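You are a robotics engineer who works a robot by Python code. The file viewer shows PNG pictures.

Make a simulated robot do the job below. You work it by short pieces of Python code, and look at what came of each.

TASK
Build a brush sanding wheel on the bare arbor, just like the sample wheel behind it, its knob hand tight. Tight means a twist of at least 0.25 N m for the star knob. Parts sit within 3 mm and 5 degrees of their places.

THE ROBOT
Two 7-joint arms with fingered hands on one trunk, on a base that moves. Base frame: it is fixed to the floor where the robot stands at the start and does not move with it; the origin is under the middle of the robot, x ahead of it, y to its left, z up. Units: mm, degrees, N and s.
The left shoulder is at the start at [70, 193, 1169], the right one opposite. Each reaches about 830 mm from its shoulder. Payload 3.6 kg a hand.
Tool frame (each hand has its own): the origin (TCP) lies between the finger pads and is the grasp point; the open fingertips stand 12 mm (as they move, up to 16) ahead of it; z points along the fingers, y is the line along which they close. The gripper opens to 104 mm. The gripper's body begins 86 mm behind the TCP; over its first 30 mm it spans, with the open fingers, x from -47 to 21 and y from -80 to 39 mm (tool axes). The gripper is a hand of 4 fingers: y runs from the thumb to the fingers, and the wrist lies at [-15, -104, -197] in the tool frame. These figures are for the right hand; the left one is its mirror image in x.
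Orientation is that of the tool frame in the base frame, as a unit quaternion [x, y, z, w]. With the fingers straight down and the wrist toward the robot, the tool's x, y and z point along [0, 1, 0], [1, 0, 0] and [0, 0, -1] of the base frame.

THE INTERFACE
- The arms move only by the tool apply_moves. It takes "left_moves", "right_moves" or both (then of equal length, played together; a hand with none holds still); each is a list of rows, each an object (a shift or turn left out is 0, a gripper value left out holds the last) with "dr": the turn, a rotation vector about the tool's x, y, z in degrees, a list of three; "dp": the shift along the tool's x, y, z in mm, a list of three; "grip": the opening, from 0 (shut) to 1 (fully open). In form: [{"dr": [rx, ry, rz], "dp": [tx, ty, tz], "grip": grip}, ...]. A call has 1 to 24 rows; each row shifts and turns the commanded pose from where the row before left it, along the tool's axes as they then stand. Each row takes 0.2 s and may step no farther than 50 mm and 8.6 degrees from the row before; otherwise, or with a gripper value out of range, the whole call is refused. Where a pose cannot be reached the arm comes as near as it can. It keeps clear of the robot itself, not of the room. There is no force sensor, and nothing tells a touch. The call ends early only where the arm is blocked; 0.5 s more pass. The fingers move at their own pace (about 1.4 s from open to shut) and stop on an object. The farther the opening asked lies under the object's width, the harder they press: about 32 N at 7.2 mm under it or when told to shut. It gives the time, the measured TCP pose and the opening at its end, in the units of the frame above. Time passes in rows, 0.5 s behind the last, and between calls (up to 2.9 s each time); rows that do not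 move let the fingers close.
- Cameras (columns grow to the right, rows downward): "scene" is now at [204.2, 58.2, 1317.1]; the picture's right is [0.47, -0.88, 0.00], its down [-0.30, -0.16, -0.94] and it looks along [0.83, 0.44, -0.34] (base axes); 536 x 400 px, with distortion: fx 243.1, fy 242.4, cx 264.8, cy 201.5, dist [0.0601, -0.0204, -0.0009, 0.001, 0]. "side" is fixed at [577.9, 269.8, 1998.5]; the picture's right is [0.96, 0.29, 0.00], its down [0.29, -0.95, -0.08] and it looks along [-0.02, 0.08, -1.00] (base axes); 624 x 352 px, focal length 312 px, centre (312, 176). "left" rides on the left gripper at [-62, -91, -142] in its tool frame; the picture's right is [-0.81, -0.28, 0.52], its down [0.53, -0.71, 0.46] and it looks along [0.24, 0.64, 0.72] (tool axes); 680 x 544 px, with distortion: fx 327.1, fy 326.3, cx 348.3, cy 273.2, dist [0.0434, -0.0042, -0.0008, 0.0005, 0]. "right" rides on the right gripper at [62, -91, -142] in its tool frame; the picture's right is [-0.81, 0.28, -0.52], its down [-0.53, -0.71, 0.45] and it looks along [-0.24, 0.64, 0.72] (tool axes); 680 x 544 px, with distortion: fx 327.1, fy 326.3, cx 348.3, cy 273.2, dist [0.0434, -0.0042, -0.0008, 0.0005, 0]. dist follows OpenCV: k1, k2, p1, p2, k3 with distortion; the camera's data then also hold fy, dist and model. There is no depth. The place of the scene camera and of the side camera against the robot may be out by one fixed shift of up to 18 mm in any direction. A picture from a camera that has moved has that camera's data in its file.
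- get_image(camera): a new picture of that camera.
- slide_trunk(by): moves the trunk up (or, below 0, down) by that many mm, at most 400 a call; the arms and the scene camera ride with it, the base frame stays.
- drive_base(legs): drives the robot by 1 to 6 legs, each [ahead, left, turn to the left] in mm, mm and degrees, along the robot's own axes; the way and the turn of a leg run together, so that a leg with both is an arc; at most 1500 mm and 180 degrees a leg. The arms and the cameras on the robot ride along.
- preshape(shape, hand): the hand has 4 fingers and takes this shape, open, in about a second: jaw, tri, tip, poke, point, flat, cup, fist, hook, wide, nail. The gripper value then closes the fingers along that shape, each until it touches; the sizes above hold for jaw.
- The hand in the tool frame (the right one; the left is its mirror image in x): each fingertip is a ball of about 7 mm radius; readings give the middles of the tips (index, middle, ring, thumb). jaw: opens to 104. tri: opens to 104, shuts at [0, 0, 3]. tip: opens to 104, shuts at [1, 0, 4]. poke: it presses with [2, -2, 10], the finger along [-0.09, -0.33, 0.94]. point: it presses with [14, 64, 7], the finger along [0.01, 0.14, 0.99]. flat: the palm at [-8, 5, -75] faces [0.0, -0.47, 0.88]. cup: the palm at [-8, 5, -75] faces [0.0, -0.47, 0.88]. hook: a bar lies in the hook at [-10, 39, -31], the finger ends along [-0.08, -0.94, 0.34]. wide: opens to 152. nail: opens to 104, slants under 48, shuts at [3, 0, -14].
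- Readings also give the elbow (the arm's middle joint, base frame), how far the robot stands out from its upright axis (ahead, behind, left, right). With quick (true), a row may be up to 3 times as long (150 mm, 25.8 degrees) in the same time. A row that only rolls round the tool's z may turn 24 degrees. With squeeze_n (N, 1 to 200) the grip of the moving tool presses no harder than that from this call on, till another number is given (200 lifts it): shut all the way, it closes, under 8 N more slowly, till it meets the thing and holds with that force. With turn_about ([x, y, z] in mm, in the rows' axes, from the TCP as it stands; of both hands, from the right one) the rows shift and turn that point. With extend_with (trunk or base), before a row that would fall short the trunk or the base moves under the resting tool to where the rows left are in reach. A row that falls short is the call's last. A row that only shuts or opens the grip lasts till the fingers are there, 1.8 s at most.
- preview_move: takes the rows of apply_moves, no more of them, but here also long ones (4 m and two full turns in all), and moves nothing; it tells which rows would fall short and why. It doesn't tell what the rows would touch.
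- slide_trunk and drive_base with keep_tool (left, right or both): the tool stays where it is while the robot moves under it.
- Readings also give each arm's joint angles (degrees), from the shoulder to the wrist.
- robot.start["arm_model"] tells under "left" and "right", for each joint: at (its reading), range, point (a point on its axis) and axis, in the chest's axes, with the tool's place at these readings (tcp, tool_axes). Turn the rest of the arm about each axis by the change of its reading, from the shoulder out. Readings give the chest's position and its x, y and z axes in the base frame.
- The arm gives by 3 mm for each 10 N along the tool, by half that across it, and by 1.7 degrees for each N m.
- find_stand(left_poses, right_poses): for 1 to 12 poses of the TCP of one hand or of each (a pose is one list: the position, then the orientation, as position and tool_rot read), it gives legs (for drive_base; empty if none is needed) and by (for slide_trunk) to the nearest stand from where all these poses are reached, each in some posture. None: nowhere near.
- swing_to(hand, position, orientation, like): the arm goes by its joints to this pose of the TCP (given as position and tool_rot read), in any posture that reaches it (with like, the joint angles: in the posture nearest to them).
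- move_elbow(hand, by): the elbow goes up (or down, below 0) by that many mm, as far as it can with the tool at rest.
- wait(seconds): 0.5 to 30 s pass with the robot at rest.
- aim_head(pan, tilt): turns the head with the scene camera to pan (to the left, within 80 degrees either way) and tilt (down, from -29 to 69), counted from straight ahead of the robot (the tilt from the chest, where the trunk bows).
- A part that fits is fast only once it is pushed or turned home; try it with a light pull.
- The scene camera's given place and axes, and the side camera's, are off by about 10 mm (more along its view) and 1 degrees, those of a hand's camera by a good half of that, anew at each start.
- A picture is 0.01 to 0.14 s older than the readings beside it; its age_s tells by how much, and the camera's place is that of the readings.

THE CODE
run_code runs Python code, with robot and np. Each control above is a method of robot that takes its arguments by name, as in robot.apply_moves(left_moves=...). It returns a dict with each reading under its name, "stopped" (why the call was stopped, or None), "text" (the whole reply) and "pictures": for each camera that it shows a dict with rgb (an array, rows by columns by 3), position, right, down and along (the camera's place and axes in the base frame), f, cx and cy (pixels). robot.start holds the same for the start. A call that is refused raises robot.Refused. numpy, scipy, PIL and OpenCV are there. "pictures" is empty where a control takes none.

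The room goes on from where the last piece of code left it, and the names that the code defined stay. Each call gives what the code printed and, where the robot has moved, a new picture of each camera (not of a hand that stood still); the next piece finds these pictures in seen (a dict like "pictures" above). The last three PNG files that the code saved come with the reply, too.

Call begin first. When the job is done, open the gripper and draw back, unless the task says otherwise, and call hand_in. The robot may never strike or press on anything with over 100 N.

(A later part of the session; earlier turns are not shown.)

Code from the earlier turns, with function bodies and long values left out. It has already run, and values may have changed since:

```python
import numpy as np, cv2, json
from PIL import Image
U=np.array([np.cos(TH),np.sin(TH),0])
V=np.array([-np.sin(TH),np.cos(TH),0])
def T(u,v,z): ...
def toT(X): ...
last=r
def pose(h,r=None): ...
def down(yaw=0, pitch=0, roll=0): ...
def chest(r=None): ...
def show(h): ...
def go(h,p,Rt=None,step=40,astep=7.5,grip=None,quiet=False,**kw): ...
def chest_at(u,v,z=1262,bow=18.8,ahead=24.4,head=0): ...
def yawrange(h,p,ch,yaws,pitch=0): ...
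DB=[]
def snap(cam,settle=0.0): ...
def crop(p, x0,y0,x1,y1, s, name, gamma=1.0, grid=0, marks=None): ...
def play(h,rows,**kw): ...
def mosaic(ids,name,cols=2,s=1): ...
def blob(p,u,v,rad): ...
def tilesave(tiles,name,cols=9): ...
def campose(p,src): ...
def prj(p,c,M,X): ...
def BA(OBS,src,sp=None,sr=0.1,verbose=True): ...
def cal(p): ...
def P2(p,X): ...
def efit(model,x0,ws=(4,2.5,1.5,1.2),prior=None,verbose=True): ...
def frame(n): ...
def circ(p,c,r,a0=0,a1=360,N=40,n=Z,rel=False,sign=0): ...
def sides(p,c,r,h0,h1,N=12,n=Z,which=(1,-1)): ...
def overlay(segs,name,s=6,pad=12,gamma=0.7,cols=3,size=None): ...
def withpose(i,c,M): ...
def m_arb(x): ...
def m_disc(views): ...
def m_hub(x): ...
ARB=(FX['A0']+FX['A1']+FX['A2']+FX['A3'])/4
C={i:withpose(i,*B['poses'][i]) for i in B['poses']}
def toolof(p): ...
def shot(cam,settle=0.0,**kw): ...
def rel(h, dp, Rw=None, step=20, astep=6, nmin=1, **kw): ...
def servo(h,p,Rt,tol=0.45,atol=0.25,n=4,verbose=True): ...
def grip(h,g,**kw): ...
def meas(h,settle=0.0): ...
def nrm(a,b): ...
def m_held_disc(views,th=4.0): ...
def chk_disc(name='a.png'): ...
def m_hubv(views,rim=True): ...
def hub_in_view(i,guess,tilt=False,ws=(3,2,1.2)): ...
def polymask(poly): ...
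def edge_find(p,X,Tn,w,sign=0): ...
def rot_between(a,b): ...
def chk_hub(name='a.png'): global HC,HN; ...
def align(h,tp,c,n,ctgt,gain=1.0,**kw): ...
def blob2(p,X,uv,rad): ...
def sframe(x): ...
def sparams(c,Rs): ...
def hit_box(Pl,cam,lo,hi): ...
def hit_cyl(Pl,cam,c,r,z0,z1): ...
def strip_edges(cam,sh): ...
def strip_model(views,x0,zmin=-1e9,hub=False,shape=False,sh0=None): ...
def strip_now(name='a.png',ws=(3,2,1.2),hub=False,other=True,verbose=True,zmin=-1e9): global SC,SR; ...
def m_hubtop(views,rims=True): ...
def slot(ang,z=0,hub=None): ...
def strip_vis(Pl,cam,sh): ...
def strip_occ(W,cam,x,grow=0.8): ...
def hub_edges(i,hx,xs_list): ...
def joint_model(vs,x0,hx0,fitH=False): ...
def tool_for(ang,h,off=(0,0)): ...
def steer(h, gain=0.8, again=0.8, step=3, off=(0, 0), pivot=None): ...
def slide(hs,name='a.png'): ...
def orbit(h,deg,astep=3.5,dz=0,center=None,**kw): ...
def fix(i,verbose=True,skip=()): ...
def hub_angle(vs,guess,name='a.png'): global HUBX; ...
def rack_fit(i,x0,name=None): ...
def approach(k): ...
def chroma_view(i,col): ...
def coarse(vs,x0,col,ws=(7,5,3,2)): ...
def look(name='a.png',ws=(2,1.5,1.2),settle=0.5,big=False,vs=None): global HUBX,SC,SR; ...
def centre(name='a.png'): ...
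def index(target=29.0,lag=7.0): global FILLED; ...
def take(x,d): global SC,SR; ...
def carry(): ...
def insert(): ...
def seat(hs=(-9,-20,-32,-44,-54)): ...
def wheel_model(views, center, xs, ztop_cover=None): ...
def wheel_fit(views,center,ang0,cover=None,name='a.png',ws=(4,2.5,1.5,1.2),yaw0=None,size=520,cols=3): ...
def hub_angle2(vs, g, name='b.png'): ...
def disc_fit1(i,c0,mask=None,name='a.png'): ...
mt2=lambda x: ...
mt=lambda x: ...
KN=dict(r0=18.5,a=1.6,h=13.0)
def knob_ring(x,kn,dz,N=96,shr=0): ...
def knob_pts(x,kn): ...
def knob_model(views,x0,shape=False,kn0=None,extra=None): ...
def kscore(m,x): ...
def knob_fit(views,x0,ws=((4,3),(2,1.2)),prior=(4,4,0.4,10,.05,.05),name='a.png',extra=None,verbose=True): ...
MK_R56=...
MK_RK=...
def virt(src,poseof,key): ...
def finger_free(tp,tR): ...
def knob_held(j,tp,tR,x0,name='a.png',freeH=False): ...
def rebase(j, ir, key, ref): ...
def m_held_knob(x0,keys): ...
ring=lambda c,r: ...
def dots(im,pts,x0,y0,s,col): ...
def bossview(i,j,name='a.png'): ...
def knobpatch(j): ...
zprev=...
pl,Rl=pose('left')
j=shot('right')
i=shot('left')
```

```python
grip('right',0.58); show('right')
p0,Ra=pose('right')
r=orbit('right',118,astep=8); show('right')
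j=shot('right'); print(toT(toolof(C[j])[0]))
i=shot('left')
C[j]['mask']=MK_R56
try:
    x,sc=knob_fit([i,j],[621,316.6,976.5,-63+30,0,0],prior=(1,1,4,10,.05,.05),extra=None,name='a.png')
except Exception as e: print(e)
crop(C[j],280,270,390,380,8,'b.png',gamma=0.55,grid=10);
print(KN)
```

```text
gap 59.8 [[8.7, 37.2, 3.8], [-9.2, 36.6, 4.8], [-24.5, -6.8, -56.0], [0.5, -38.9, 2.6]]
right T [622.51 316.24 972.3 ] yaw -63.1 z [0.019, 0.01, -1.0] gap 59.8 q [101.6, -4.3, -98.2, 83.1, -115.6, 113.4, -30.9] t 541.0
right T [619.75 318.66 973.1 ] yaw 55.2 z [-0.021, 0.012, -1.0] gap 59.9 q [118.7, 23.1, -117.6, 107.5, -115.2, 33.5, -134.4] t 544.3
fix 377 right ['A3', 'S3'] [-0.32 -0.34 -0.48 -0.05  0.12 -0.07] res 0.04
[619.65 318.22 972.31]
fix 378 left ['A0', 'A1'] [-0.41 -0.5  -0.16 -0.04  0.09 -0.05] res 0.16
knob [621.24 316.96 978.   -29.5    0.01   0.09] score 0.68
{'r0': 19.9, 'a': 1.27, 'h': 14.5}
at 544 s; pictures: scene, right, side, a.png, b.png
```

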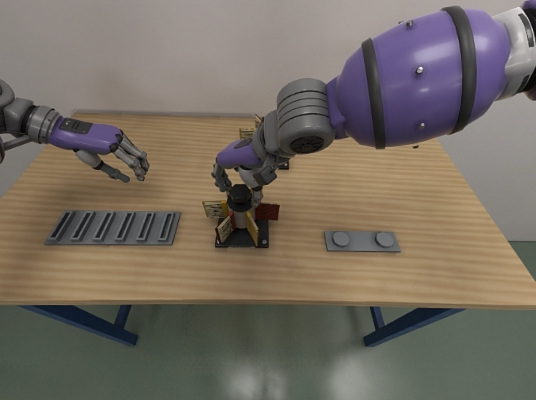

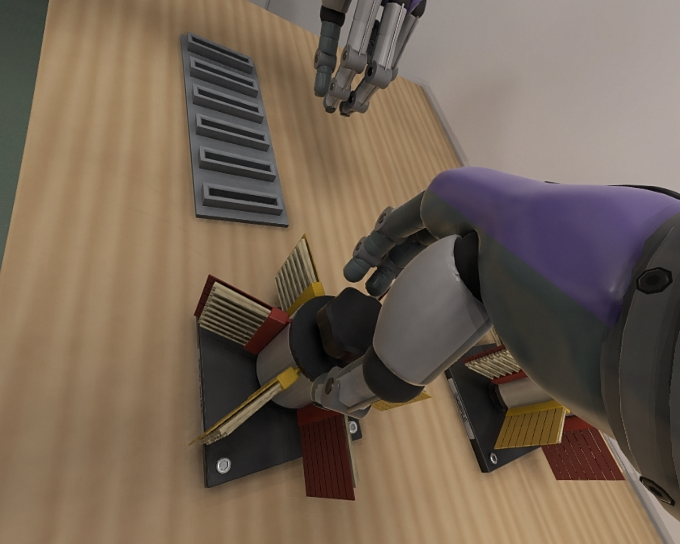

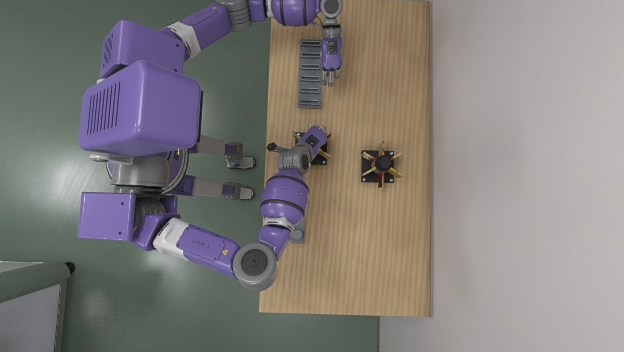

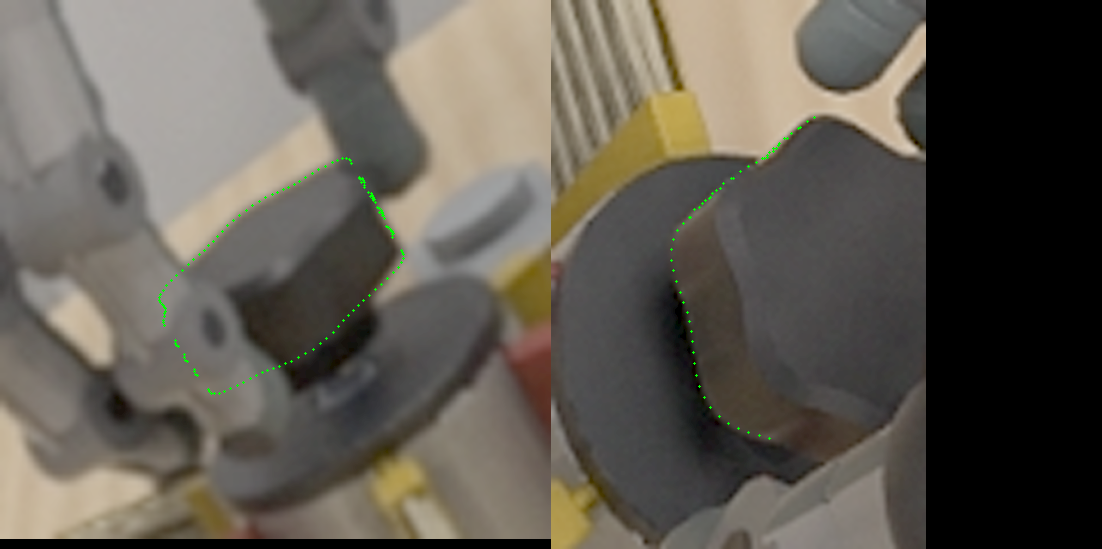

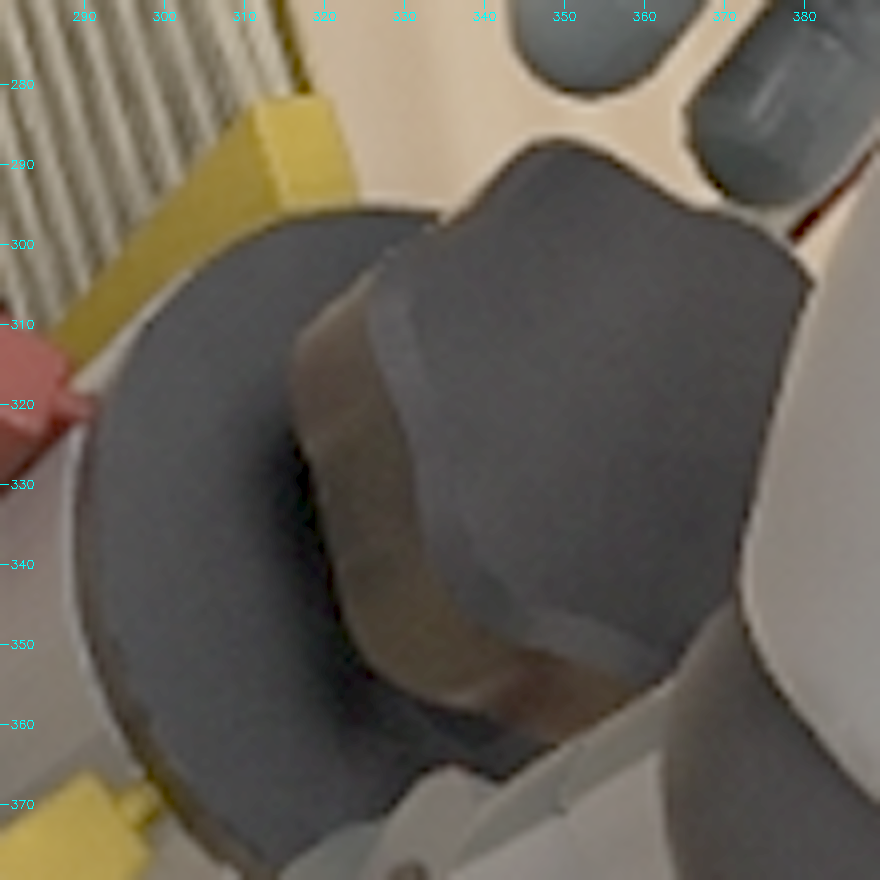

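```python
def kmeas(zt,ph,name=None):
    j=shot('right',verbose=False); i=shot('left',verbose=False); C[j]['mask']=MK_R56
    best=None
    for d in (0,-20,20):
        x,sc=knob_fit([i,j],[621.1,316.7,zt,ph+d,0,0],prior=(.3,.3,4,10,.05,.05),name=None,verbose=False)
        if best is None or sc>best[1]: best=(x,sc)
    x,sc=knob_fit([i,j],best[0],ws=((1.5,1.2),),prior=(.3,.3,4,10,.05,.05),name=name,verbose=False)
    print('  knob',x[:4],'score %.2f'%sc); return x,i,j
def yawof(h):
    y=pose(h)[1].apply([0,1,0]); return np.degrees(np.arctan2(y@V,y@U))
def stroke(zt,ph,turn=118,sq=16,dz=-0.5):
    # flats: hand yaw = lobe phase - 30 (mod 60)
    y0=(ph-30-0)%60
    if y0>58.5: y0-=60
    if y0<-1.5: y0+=60
    go('right',ARB+[0,0,zt-4.5],down(y0),astep=8,quiet=True)
    r=play('right',[{'grip':0.0}],squeeze_n=sq); g0=last['right_finger_gap']
    ya=yawof('right'); turn=min(turn,ya+63)
    r=orbit('right',-turn,astep=7,dz=dz*turn/118); yb=yawof('right'); g1=last['right_finger_gap']
    print('stroke from %.1f to %.1f (asked %.1f) gap %.1f->%.1f'%(ya,yb,ya-turn,g0,g1),toT(pose('right')[0]),last['right_joint angles'])
    play('right',[{'grip':0.58}])
    orbit('right',50-yb,astep=8.4)
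    return ph+(yb-ya)
print(yawof('right'))
x,i,j=kmeas(978,-29.5)
zt,ph=978,-33
hist=[]
for k in range(3):
    ph=stroke(zt,ph)
    x,i,j=kmeas(zt-0.5,ph,name='a.png'); print('  phase expected %.1f got %.1f'%(ph,x[3])); hist.append((ph,x[2])); zt=x[2]
show('right')
```

```text
55.24949924866791
  knob [621.26 317.17 977.53 -29.37] score 0.71
stroke from 56.8 to -61.4 (asked -61.2) gap 31.3->30.6 [619.96 316.01 972.5 ] [103.9, -4.9, -100.5, 83.3, -112.8, 112.1, -31.8]
  knob [ 621.23  317.    977.71 -144.1 ] score 0.62
  phase expected -151.1 got -144.1
stroke from -1.3 to -62.7 (asked -63.0) gap 34.3->31.3 [622.59 318.81 975.2 ] [102.0, -4.8, -97.7, 81.9, -114.7, 114.3, -32.7]
  knob [ 620.92  317.15  977.33 -205.  ] score 0.65
  phase expected -212.5 got -205.0
stroke from 57.3 to -60.4 (asked -60.7) gap 31.1->29.4 [619.48 317.28 971.7 ] [103.7, -4.2, -100.1, 84.1, -113.2, 111.4, -32.3]
  knob [ 621.27  317.17  976.97 -319.99] score 0.58
  phase expected -330.2 got -320.0
right T [623.53 313.89 973.8 ] yaw 50.0 z [-0.001, -0.006, -1.0] gap 61.6 q [118.2, 22.9, -116.8, 109.0, -121.8, 38.4, -125.1] t 577.0
at 577 s; pictures: scene, right, side, a.png
```

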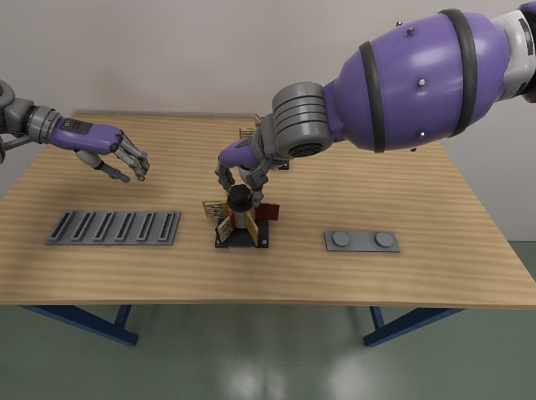

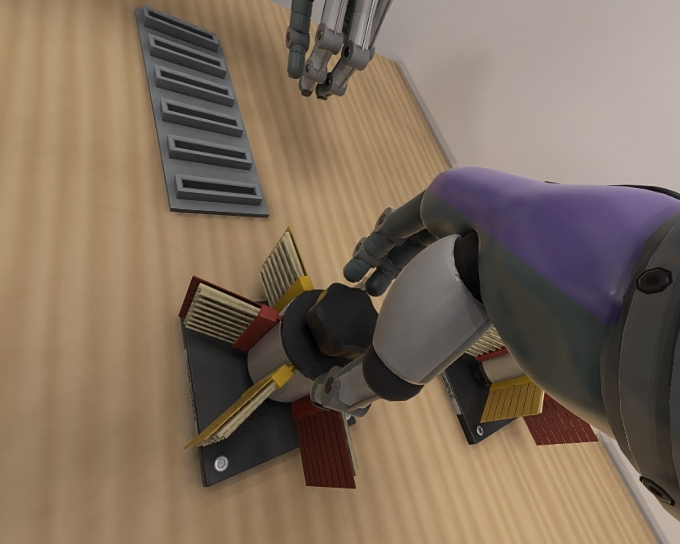

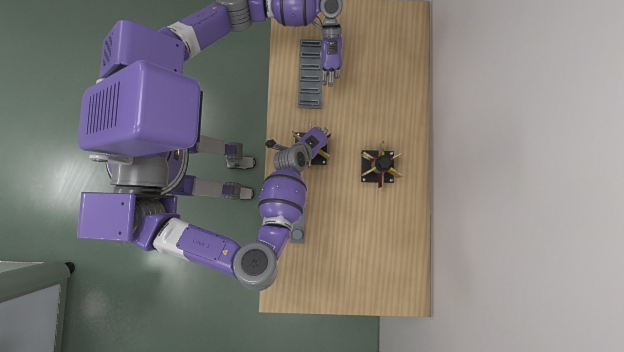

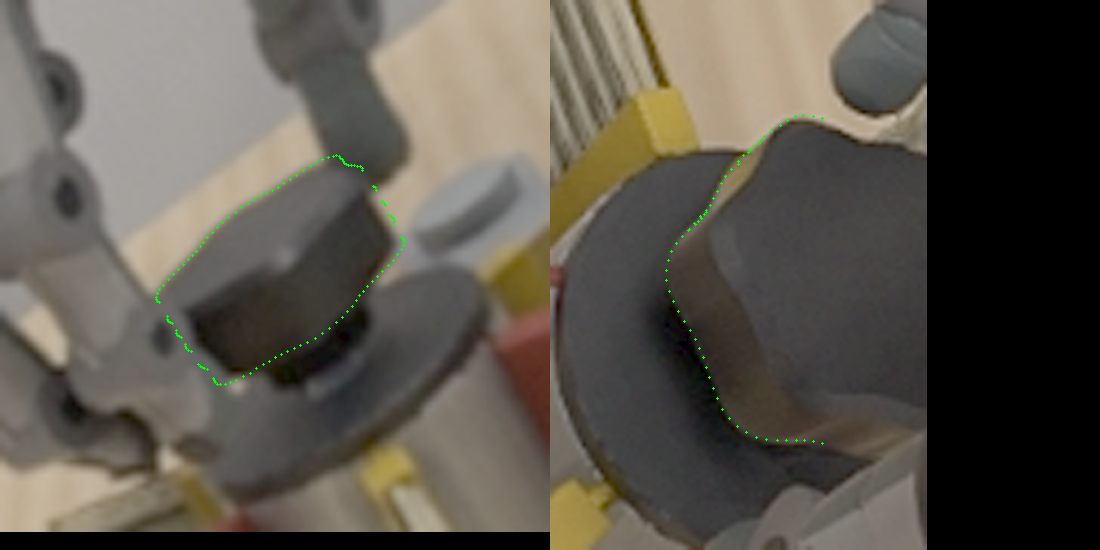

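```python
ls=[k for k in sorted(q for q in C if isinstance(q,int)) if k>=374 and C[k].get('cam',DB[k].get('cam'))=='left']
print(ls, list(C[i].keys()))
ims=[crop(C[k],350,120,410,180,7,None,gamma=0.5,grid=10) for k in ls]
while len(ims)%3: ims.append(np.zeros_like(ims[0]))
Image.fromarray(np.vstack([np.hstack(ims[a:a+3]) for a in range(0,len(ims),3)])).save('a.png')
```

```text
[374, 376, 378, 380, 382, 384, 386] ['position', 'right', 'down', 'along', 'f', 'cx', 'cy', 'fy', 'dist', 'model', 'age_s', 'rgb', 'cam', 'tool', 'cal', 'used', 'corr', '_f']
at 577 s; pictures: a.png
```

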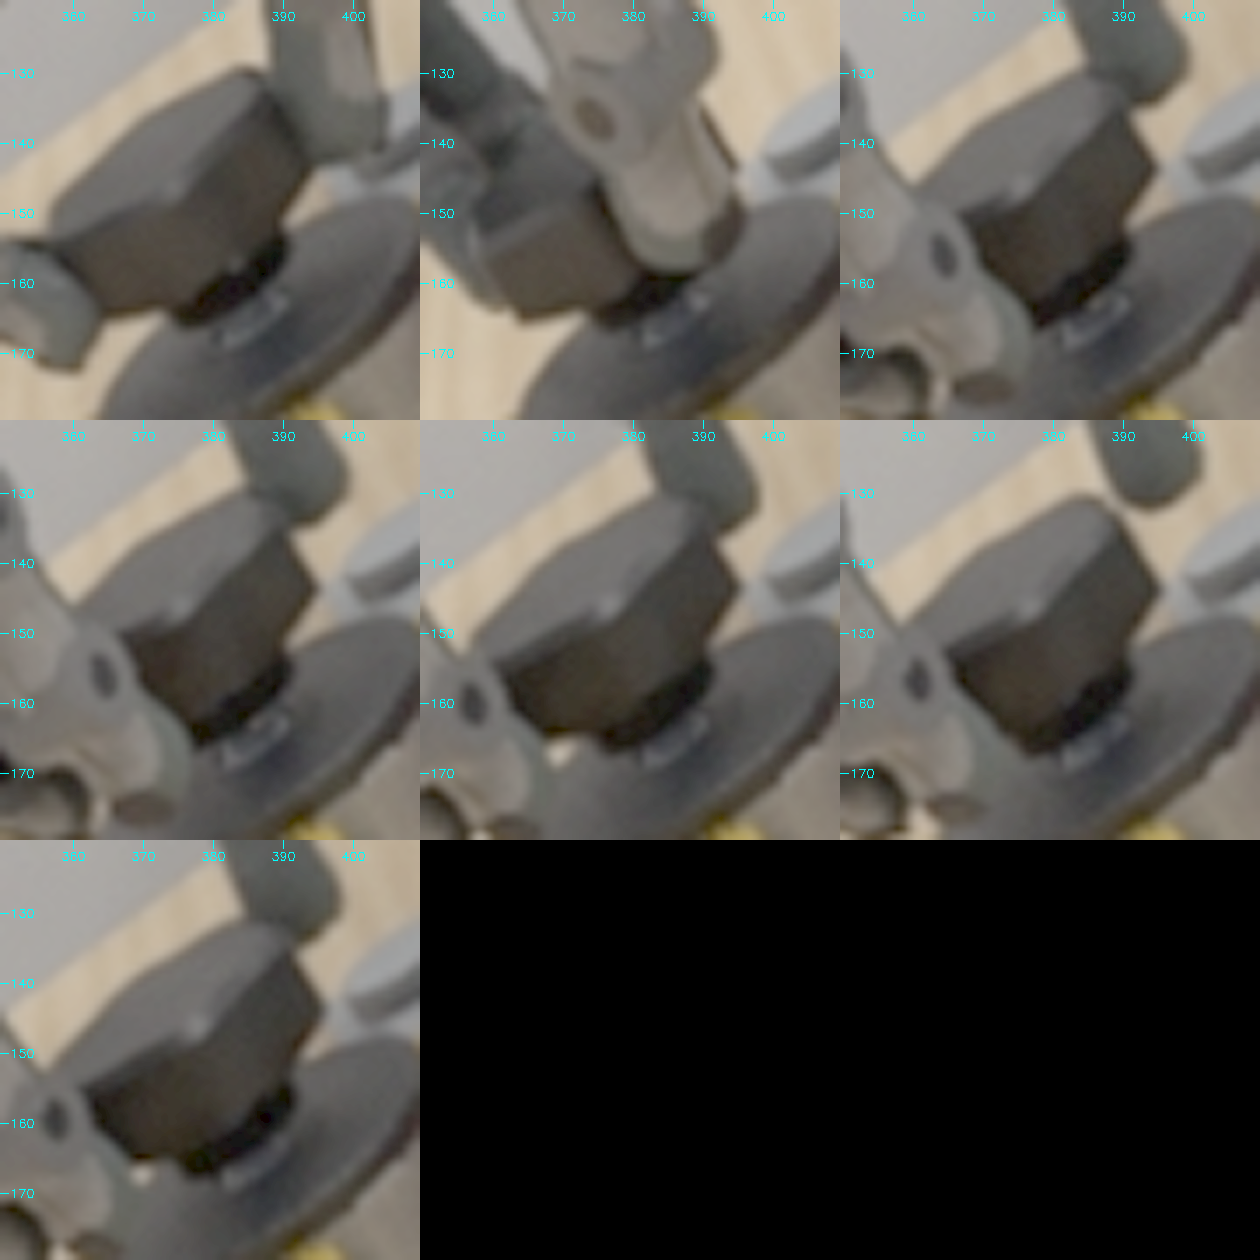

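```python
def stroke(zt,ph,turn=120,sq=14,dz=-0.6,back=True):
    y0=(ph-30)%60
    if y0<8: y0+=60
    y0=min(y0,58)
    go('right',ARB+[0,0,zt-4.5],down(y0),astep=8,quiet=True)
    p1=pose('right')[0]
    if np.linalg.norm((p1-ARB)[:2])>1.5: go('right',ARB+[0,0,zt-4.5],down(y0),quiet=True)
    r=play('right',[{'grip':0.0}],squeeze_n=sq); g0=last['right_finger_gap']
    ya=yawof('right'); turn=min(turn,ya+63)
    r=orbit('right',-turn,astep=6,dz=dz*turn/118,center=pose('right')[0]*[1,1,0]); yb=yawof('right'); g1=last['right_finger_gap']
    print('stroke from %.1f to %.1f (asked %.1f) gap %.1f->%.1f'%(ya,yb,ya-turn,g0,g1),toT(pose('right')[0]))
    play('right',[{'grip':0.58}])
    if back: go('right',ARB+[0,0,zt-4.5],down(45),astep=8.4,quiet=True)
    return ph+(yb-ya)
ph=-320.; zt=976.6
for k in range(4):
    phe=stroke(zt,ph)
    x,i,j=kmeas(zt-0.5,phe+3,name='a.png'); print('  phase expected %.1f got %.1f'%(phe,x[3])); hist.append((x[3],x[2])); zt=x[2]; ph=x[3]
    if abs(ph-phe)>12: break
show('right')
ls=[k for k in sorted(q for q in C if isinstance(q,int)) if k>=384 and C[k]['cam']=='left']
ims=[crop(C[k],350,120,410,180,7,None,gamma=0.5,grid=10) for k in ls]
while len(ims)%3: ims.append(np.zeros_like(ims[0]))
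Image.fromarray(np.vstack([np.hstack(ims[a:a+3]) for a in range(0,len(ims),3)])).save('b.png')
```

```text
stroke from 10.4 to -63.1 (asked -63.0) gap 31.2->30.8 [621.37 316.25 971.6 ]
  knob [ 621.06  316.94  976.62 -391.66] score 0.64
  phase expected -393.5 got -391.7
stroke from 58.1 to -61.6 (asked -61.9) gap 31.3->29.9 [622.44 316.37 970.8 ]
  knob [ 621.42  317.17  975.94 -508.05] score 0.63
  phase expected -511.4 got -508.0
stroke from 57.7 to -62.2 (asked -62.3) gap 30.5->29.9 [621.93 316.4  970.3 ]
  knob [ 621.55  317.45  975.11 -626.42] score 0.67
  phase expected -628.0 got -626.4
stroke from 57.9 to -62.0 (asked -62.1) gap 32.9->31.7 [618.55 316.91 971.2 ]
  knob [ 621.56  317.21  974.91 -743.61] score 0.60
  phase expected -746.3 got -743.6
right T [620.24 318.94 971.8 ] yaw 45.3 z [-0.002, 0.004, -1.0] gap 60.7 q [116.7, 22.3, -115.3, 110.1, -126.1, 42.7, -117.4] t 624.4
at 624 s; pictures: scene, right, side, a.png, b.png
```

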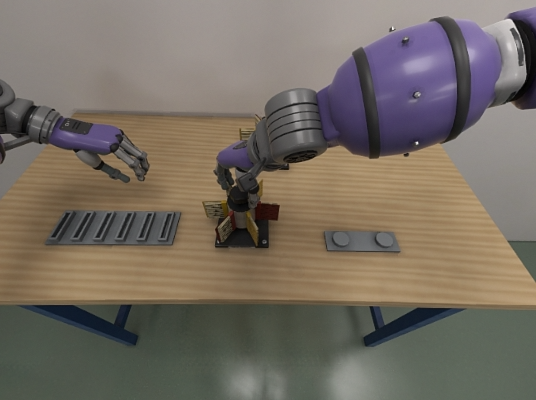

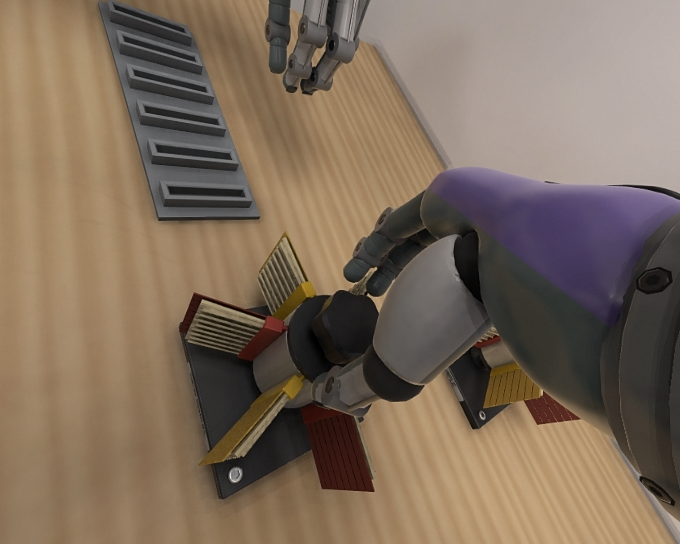

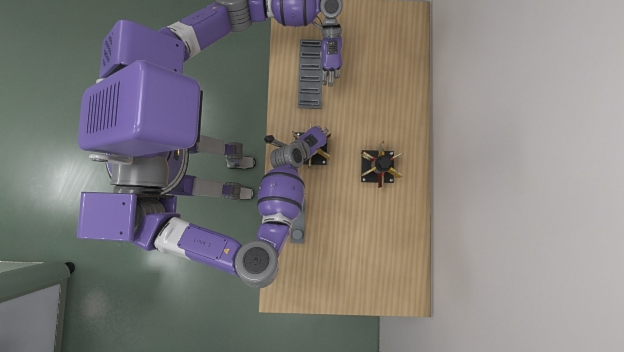

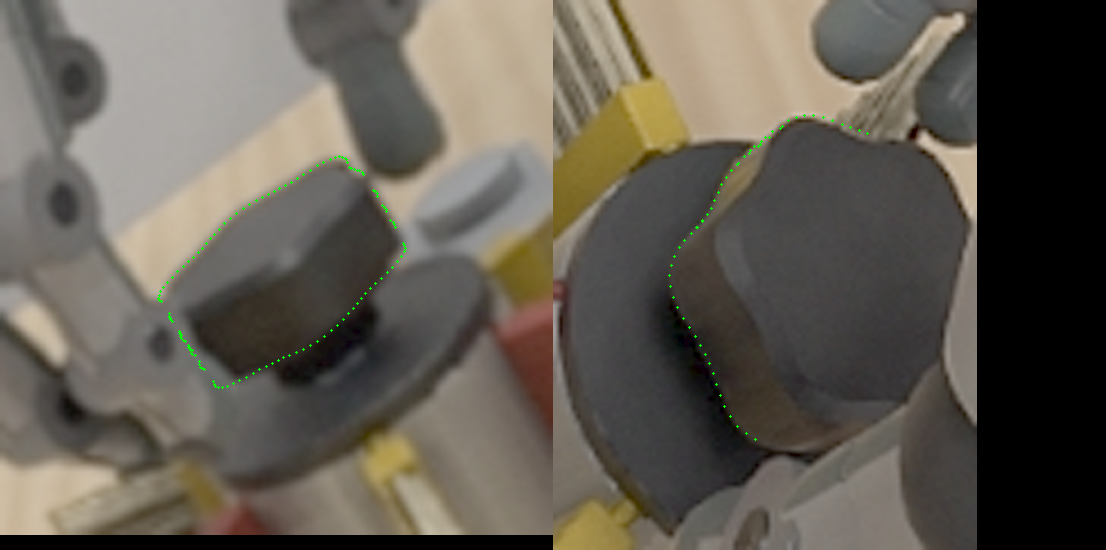

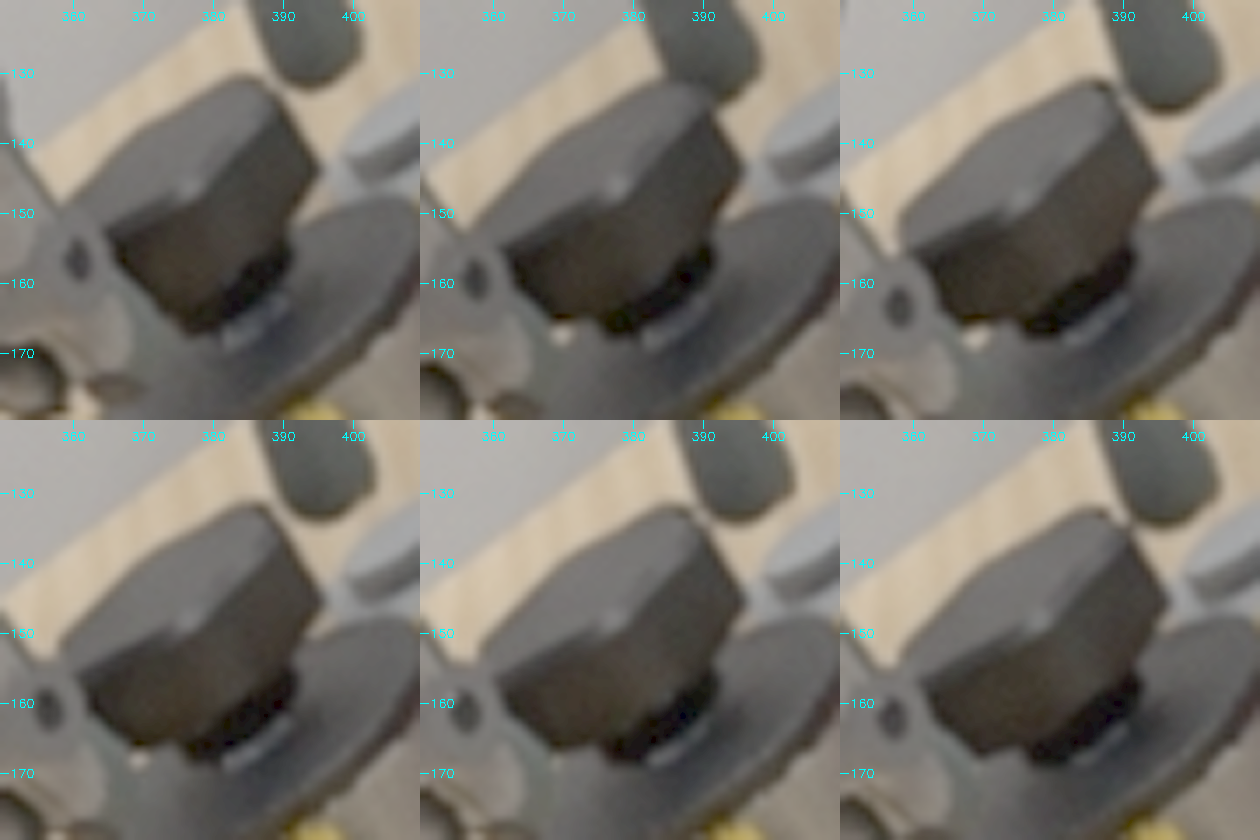

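```python
n0=max(q for q in C if isinstance(q,int))
for k in range(3):
    phe=stroke(zt,ph,dz=-0.5)
    x,i,j=kmeas(zt-0.5,phe+3,name='a.png'); print('  phase expected %.1f got %.1f'%(phe,x[3])); hist.append((x[3],x[2])); zt=x[2]; ph=x[3]
    if abs(ph-phe)>10: break
show('right')
def lstrip(n0,name='b.png'):
    ls=[k for k in sorted(q for q in C if isinstance(q,int)) if k>=n0 and C[k]['cam']=='left']
    ims=[crop(C[k],345,120,425,200,5,None,gamma=0.5,grid=10) for k in ls]
    while len(ims)%3: ims.append(np.zeros_like(ims[0]))
    Image.fromarray(np.vstack([np.hstack(ims[a:a+3]) for a in range(0,len(ims),3)])).save(name)
lstrip(n0)
```

```text
stroke from 57.8 to -62.2 (asked -62.2) gap 30.6->28.7 [622.58 317.26 969.5 ]
  knob [ 621.64  317.45  974.39 -860.63] score 0.70
  phase expected -863.6 got -860.6
stroke from 9.6 to -63.1 (asked -63.0) gap 33.2->32.0 [619.85 317.49 969.2 ]
  knob [ 621.2   317.19  974.6  -930.82] score 0.62
  phase expected -933.3 got -930.8
stroke from 58.0 to -62.3 (asked -62.0) gap 32.1->31.4 [621.79 316.65 969.  ]
  knob [  621.45   317.32   973.45 -1049.79] score 0.70
  phase expected -1051.2 got -1049.8
right T [620.07 317.54 972.  ] yaw 45.3 z [0.005, 0.004, -1.0] gap 59.7 q [116.8, 22.7, -115.4, 110.8, -127.1, 42.9, -116.8] t 659.7
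at 660 s; pictures: scene, side, a.png, b.png
```

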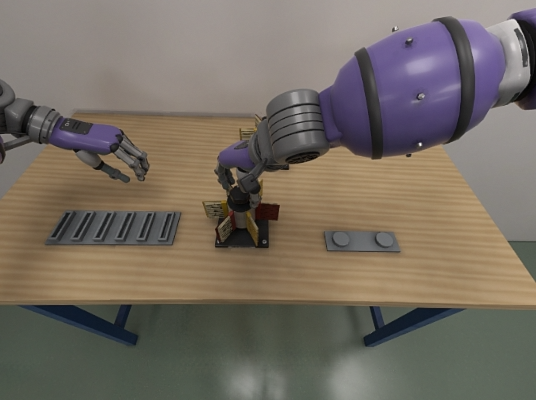

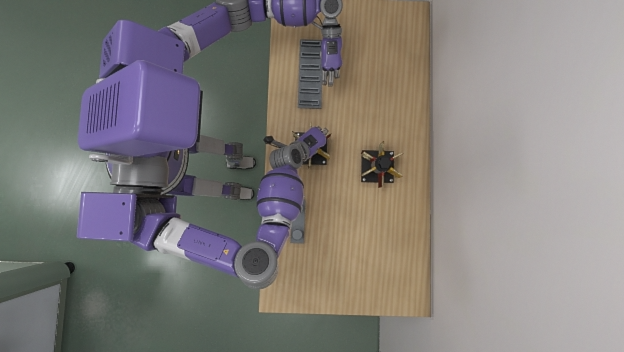

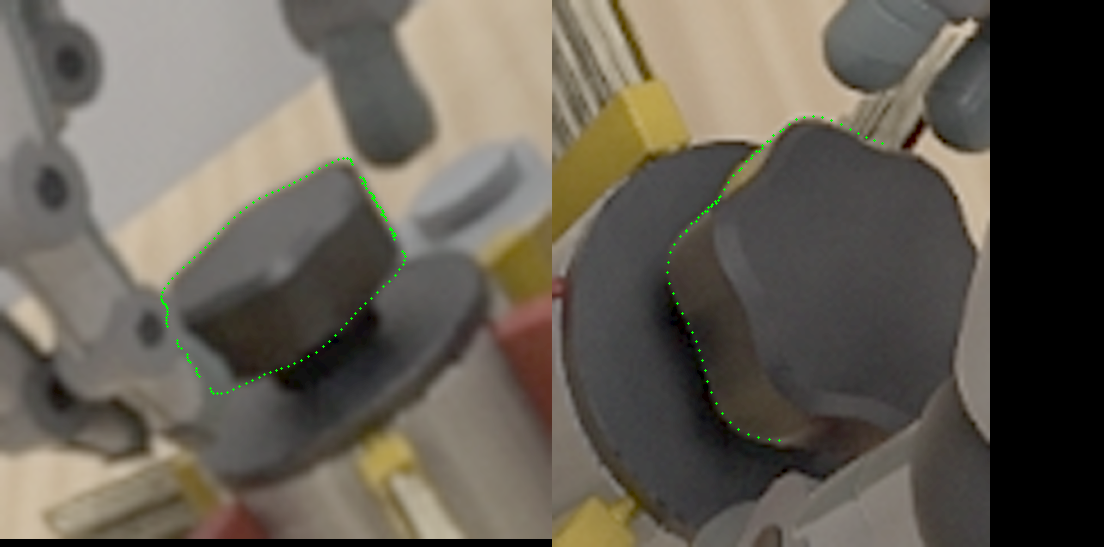

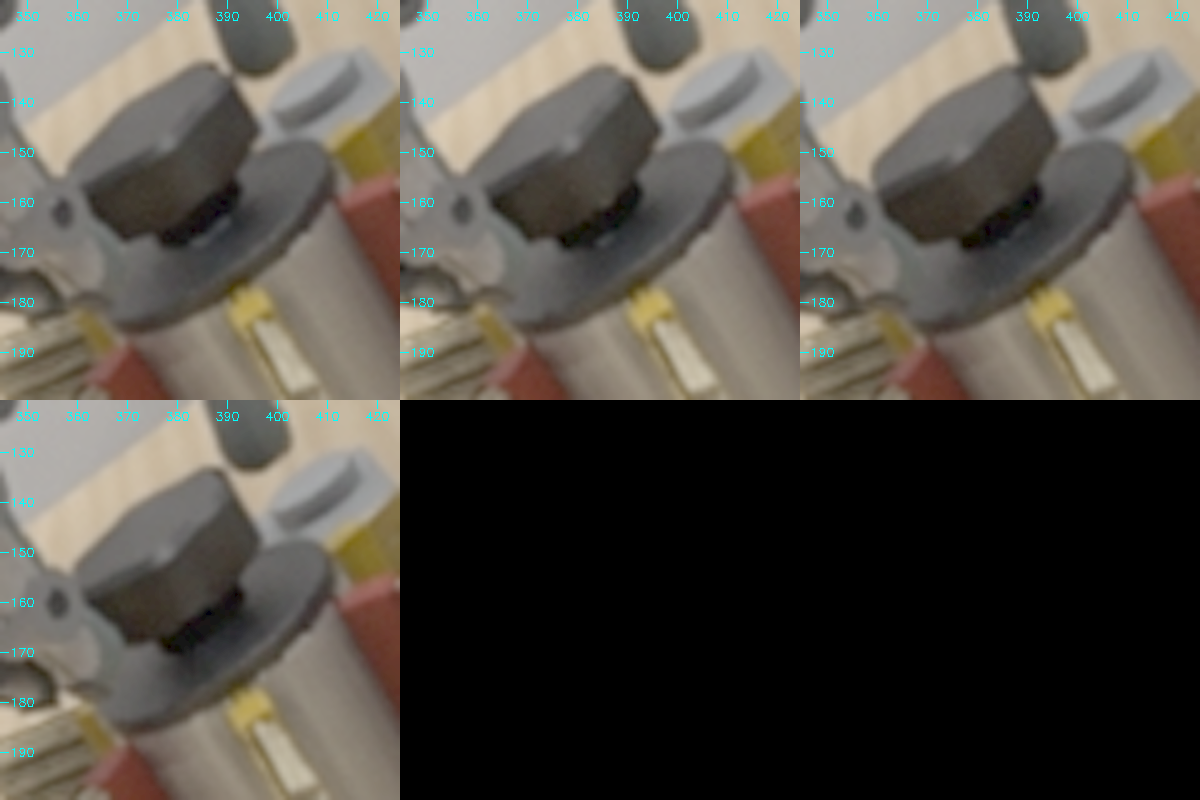

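```python
def kphase(ph,zt):
    j=shot('right',verbose=False); C[j]['mask']=MK_RK
    x,sc=knob_fit([j],[621.3,317.1,zt,ph,0,0],ws=((3,2),(1.5,1.2)),prior=(2,2,.3,10,.05,.05),name=None,verbose=False)
    return x,sc,j
def gray(j): return cv2.GaussianBlur(cv2.cvtColor(C[j]['rgb'],cv2.COLOR_RGB2GRAY).astype(np.float32),(0,0),0.7)
go('right',ARB+[0,0,zt-4.5],down(58),astep=8,quiet=True)
go('right',ARB+[0,0,zt-4.5],down(58))
play('right',[{'grip':0.0}],squeeze_n=24); print(last['right_finger_gap'],last['right_fingertips'])
ya=yawof('right'); x,sc,j=kphase(ph,zt); print('start',ya,x,sc); js=[j]; d0=x[3]-ya; ycmd=ya; phk=x[3]
for k in range(10):
    orbit('right',-12,astep=4,dz=-0.05,center=pose('right')[0]*[1,1,0]); ycmd-=12
    y=yawof('right'); x,sc,j=kphase(phk-12,zt); js.append(j); phk=x[3]
    print('cmd %.1f yaw %.2f lag %.2f slip %.1f sc %.2f gap %.1f'%(ycmd,y,y-ycmd,x[3]-y-d0,sc,last['right_finger_gap']),last['right_fingertips'][:2],last['right_fingertips'][3])
    if x[3]-y-d0>7 or y-ycmd>1.5: break
ims=[crop(C[k],300,270,390,370,4,None,gamma=0.5) for k in js]
while len(ims)%4: ims.append(np.zeros_like(ims[0]))
Image.fromarray(np.vstack([np.hstack(ims[a:a+4]) for a in range(0,len(ims),4)])).save('b.png')
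```

```text
right T [618.89 315.89 967.2 ] yaw 58.3 z [-0.001, -0.006, -1.0] gap 59.7 q [120.3, 21.9, -120.6, 107.0, -114.9, 30.6, -136.5] t 660.9
   err [-2.13 -0.74 -1.75] 0.45 deg
31.3 [[8.7, 22.6, 3.9], [-9.1, 22.8, 1.9], [-24.6, -7.1, -60.4], [1.1, -23.7, 2.7]]
start 58.26112231825037 [  621.22   317.18   973.52 -1049.46     0.      -0.01] 0.9166666666666666
cmd 46.3 yaw 46.21 lag -0.05 slip 1.8 sc 0.90 gap 30.0 [[8.1, 21.5, 3.2], [-9.1, 23.4, 3.7]] [0.0, -23.6, 3.0]
cmd 34.3 yaw 34.10 lag -0.16 slip 1.2 sc 0.89 gap 29.7 [[8.1, 21.5, 3.2], [-9.1, 23.4, 3.7]] [1.6, -23.0, 2.7]
cmd 22.3 yaw 22.24 lag -0.03 slip 0.3 sc 0.83 gap 29.7 [[10.2, 22.7, 4.5], [-9.1, 23.4, 3.7]] [1.6, -23.0, 2.7]
cmd 10.3 yaw 10.18 lag -0.08 slip 0.4 sc 0.88 gap 30.0 [[10.2, 22.7, 4.5], [-9.1, 23.4, 3.7]] [1.6, -23.0, 2.7]
cmd -1.7 yaw -1.90 lag -0.17 slip 0.5 sc 0.96 gap 29.9 [[10.2, 21.8, 4.0], [-9.1, 23.4, 3.7]] [1.6, -23.0, 2.7]
cmd -13.7 yaw -13.84 lag -0.10 slip 0.6 sc 0.88 gap 29.8 [[10.2, 21.8, 4.0], [-9.1, 23.4, 3.7]] [1.6, -23.0, 2.7]
cmd -25.7 yaw -25.60 lag 0.14 slip 0.8 sc 0.88 gap 29.8 [[10.2, 21.8, 4.0], [-9.1, 23.4, 3.7]] [1.6, -23.0, 2.7]
cmd -37.7 yaw -37.89 lag -0.15 slip 1.0 sc 0.88 gap 29.7 [[10.2, 21.8, 4.0], [-9.1, 23.4, 3.7]] [1.6, -23.0, 2.7]
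cmd -49.7 yaw -49.76 lag -0.02 slip 1.4 sc 0.84 gap 29.6 [[10.2, 21.8, 4.0], [-9.1, 23.4, 3.7]] [1.0, -23.9, 2.6]
cmd -61.7 yaw -61.61 lag 0.13 slip 1.4 sc 0.84 gap 29.3 [[10.2, 21.8, 4.0], [-9.1, 23.4, 3.7]] [1.0, -23.9, 2.6]
at 672 s; pictures: scene, right, side, b.png
```

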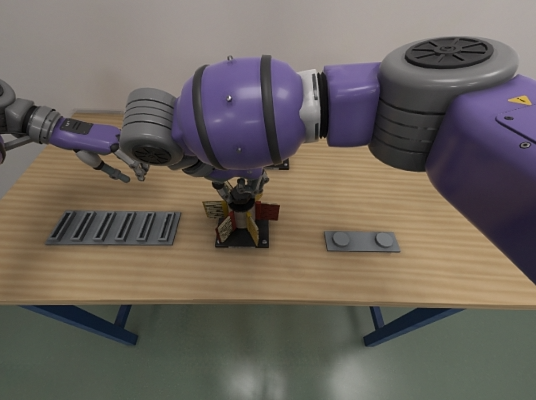

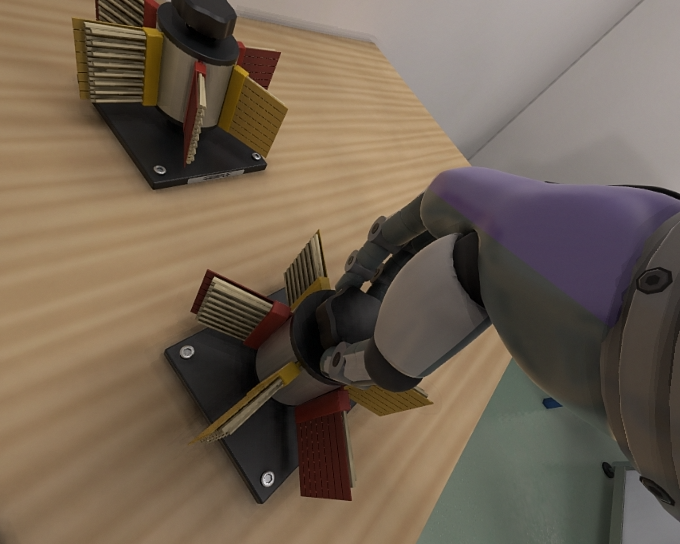

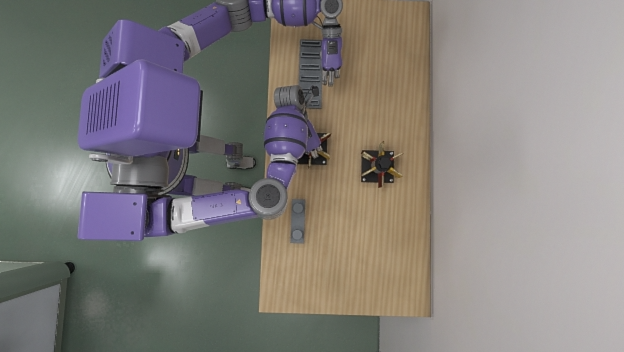

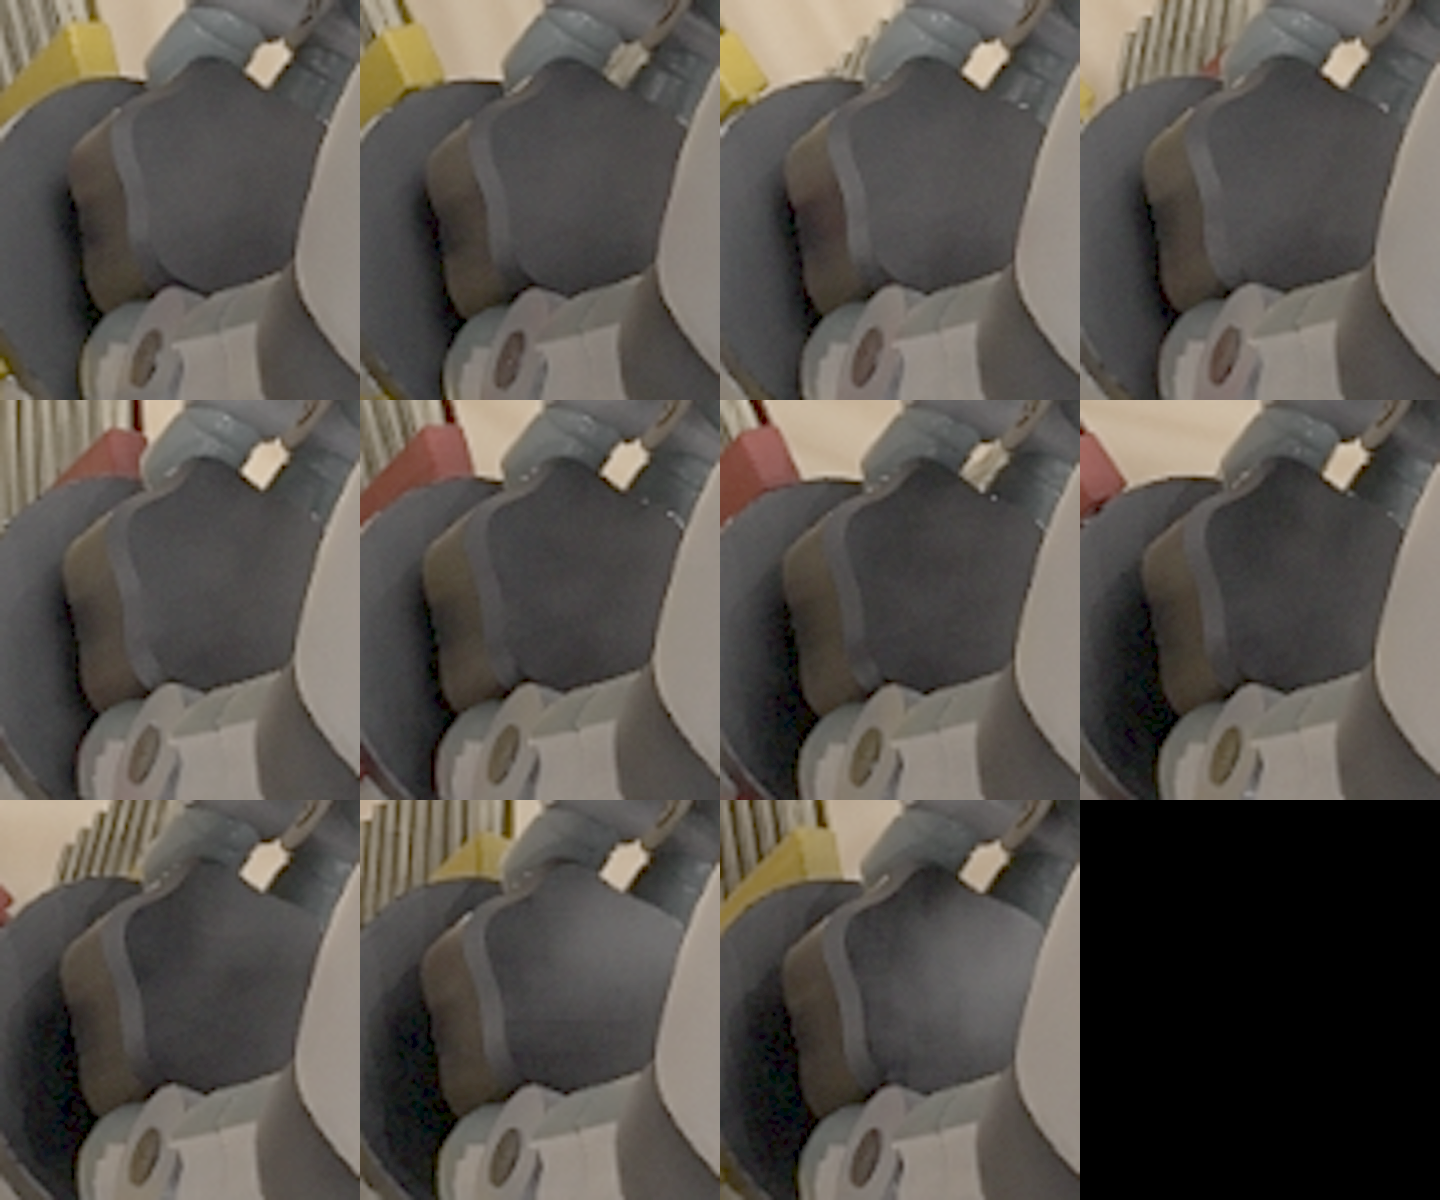

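```python
def regrasp(ph,zt,y0=None,sq=24):
    play('right',[{'grip':0.58}])
    if y0 is None:
        y0=(ph-32)%60
        if y0<8: y0+=60
        y0=min(y0,58)
    go('right',ARB+[0,0,zt-4.5],down(y0),astep=8,quiet=True)
    x,i,j=kmeas(zt,ph,name='a.png')
    tp,tR=toolof(C[j]); d=ARB+[0,0,x[2]-4.5]-tp; print('   tool',toT(tp),'corr',d)
    if np.linalg.norm(d)>0.8: rel('right',d)
    play('right',[{'grip':0.0}],squeeze_n=sq); print('   gap',last['right_finger_gap'],last['right_fingertips'])
    return x
def mstroke(ph,zt,stepd=12,lim=7):
    ya=yawof('right'); x,sc,j=kphase(ph,zt); print('start %.1f'%ya,x,sc); js=[j]; d0=x[3]-ya; ycmd=ya; phk=x[3]; hit=False
    while ycmd-stepd>-63.5:
        orbit('right',-stepd,astep=4,dz=-0.05,center=pose('right')[0]*[1,1,0]); ycmd-=stepd
        y=yawof('right'); x,sc,j=kphase(phk-stepd,zt); js.append(j); phk=x[3]
        print('cmd %.1f yaw %.2f lag %.2f knob %.1f slip %.1f sc %.2f gap %.1f'%(ycmd,y,y-ycmd,x[3],x[3]-y-d0,sc,last['right_finger_gap']))
        if x[3]-y-d0>lim or y-ycmd>1.2: hit=True; break
    ims=[crop(C[k],300,270,390,370,4,None,gamma=0.5) for k in js[:1]+js[1:][-7:]]
    while len(ims)%4: ims.append(np.zeros_like(ims[0]))
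    Image.fromarray(np.vstack([np.hstack(ims[a:a+4]) for a in range(0,len(ims),4)])).save('b.png')
    return phk,hit,ycmd
x=regrasp(phk,973.0); ph,zt=x[3],x[2]
phk,hit,ycmd=mstroke(ph,zt)
```

```text
knob [  621.03   316.76   973.59 -1168.61] score 0.67
   tool [620.26 317.84 969.17] corr [ 1.05 -0.97 -0.08]
   gap 31.1 [[9.3, 22.1, 4.3], [-9.0, 22.8, 4.0], [-25.4, -7.5, -60.4], [0.1, -23.7, 3.1]]
start 57.6 [  623.05   318.4    969.59 -1168.41     0.01    -0.  ] 0.8545454545454545
cmd 45.6 yaw 45.99 lag 0.42 knob -1178.1 slip 1.9 sc 0.85 gap 29.1
cmd 33.6 yaw 33.84 lag 0.28 knob -1190.3 slip 1.8 sc 0.87 gap 29.1
cmd 21.6 yaw 21.62 lag 0.06 knob -1201.9 slip 2.5 sc 0.92 gap 28.6
cmd 9.6 yaw 9.61 lag 0.04 knob -1214.3 slip 2.0 sc 0.89 gap 29.7
cmd -2.4 yaw -2.39 lag 0.05 knob -1226.6 slip 1.8 sc 0.80 gap 29.2
cmd -14.4 yaw -14.33 lag 0.11 knob -1238.3 slip 2.0 sc 0.89 gap 29.2
cmd -26.4 yaw -26.17 lag 0.26 knob -1250.7 slip 1.4 sc 0.85 gap 29.2
cmd -38.4 yaw -38.46 lag -0.02 knob -1263.8 slip 0.7 sc 0.91 gap 29.2
cmd -50.4 yaw -50.12 lag 0.32 knob -1276.0 slip 0.1 sc 0.85 gap 29.1
cmd -62.4 yaw -62.12 lag 0.31 knob -1287.1 slip 1.0 sc 0.86 gap 29.0
at 689 s; pictures: scene, side, a.png, b.png
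```

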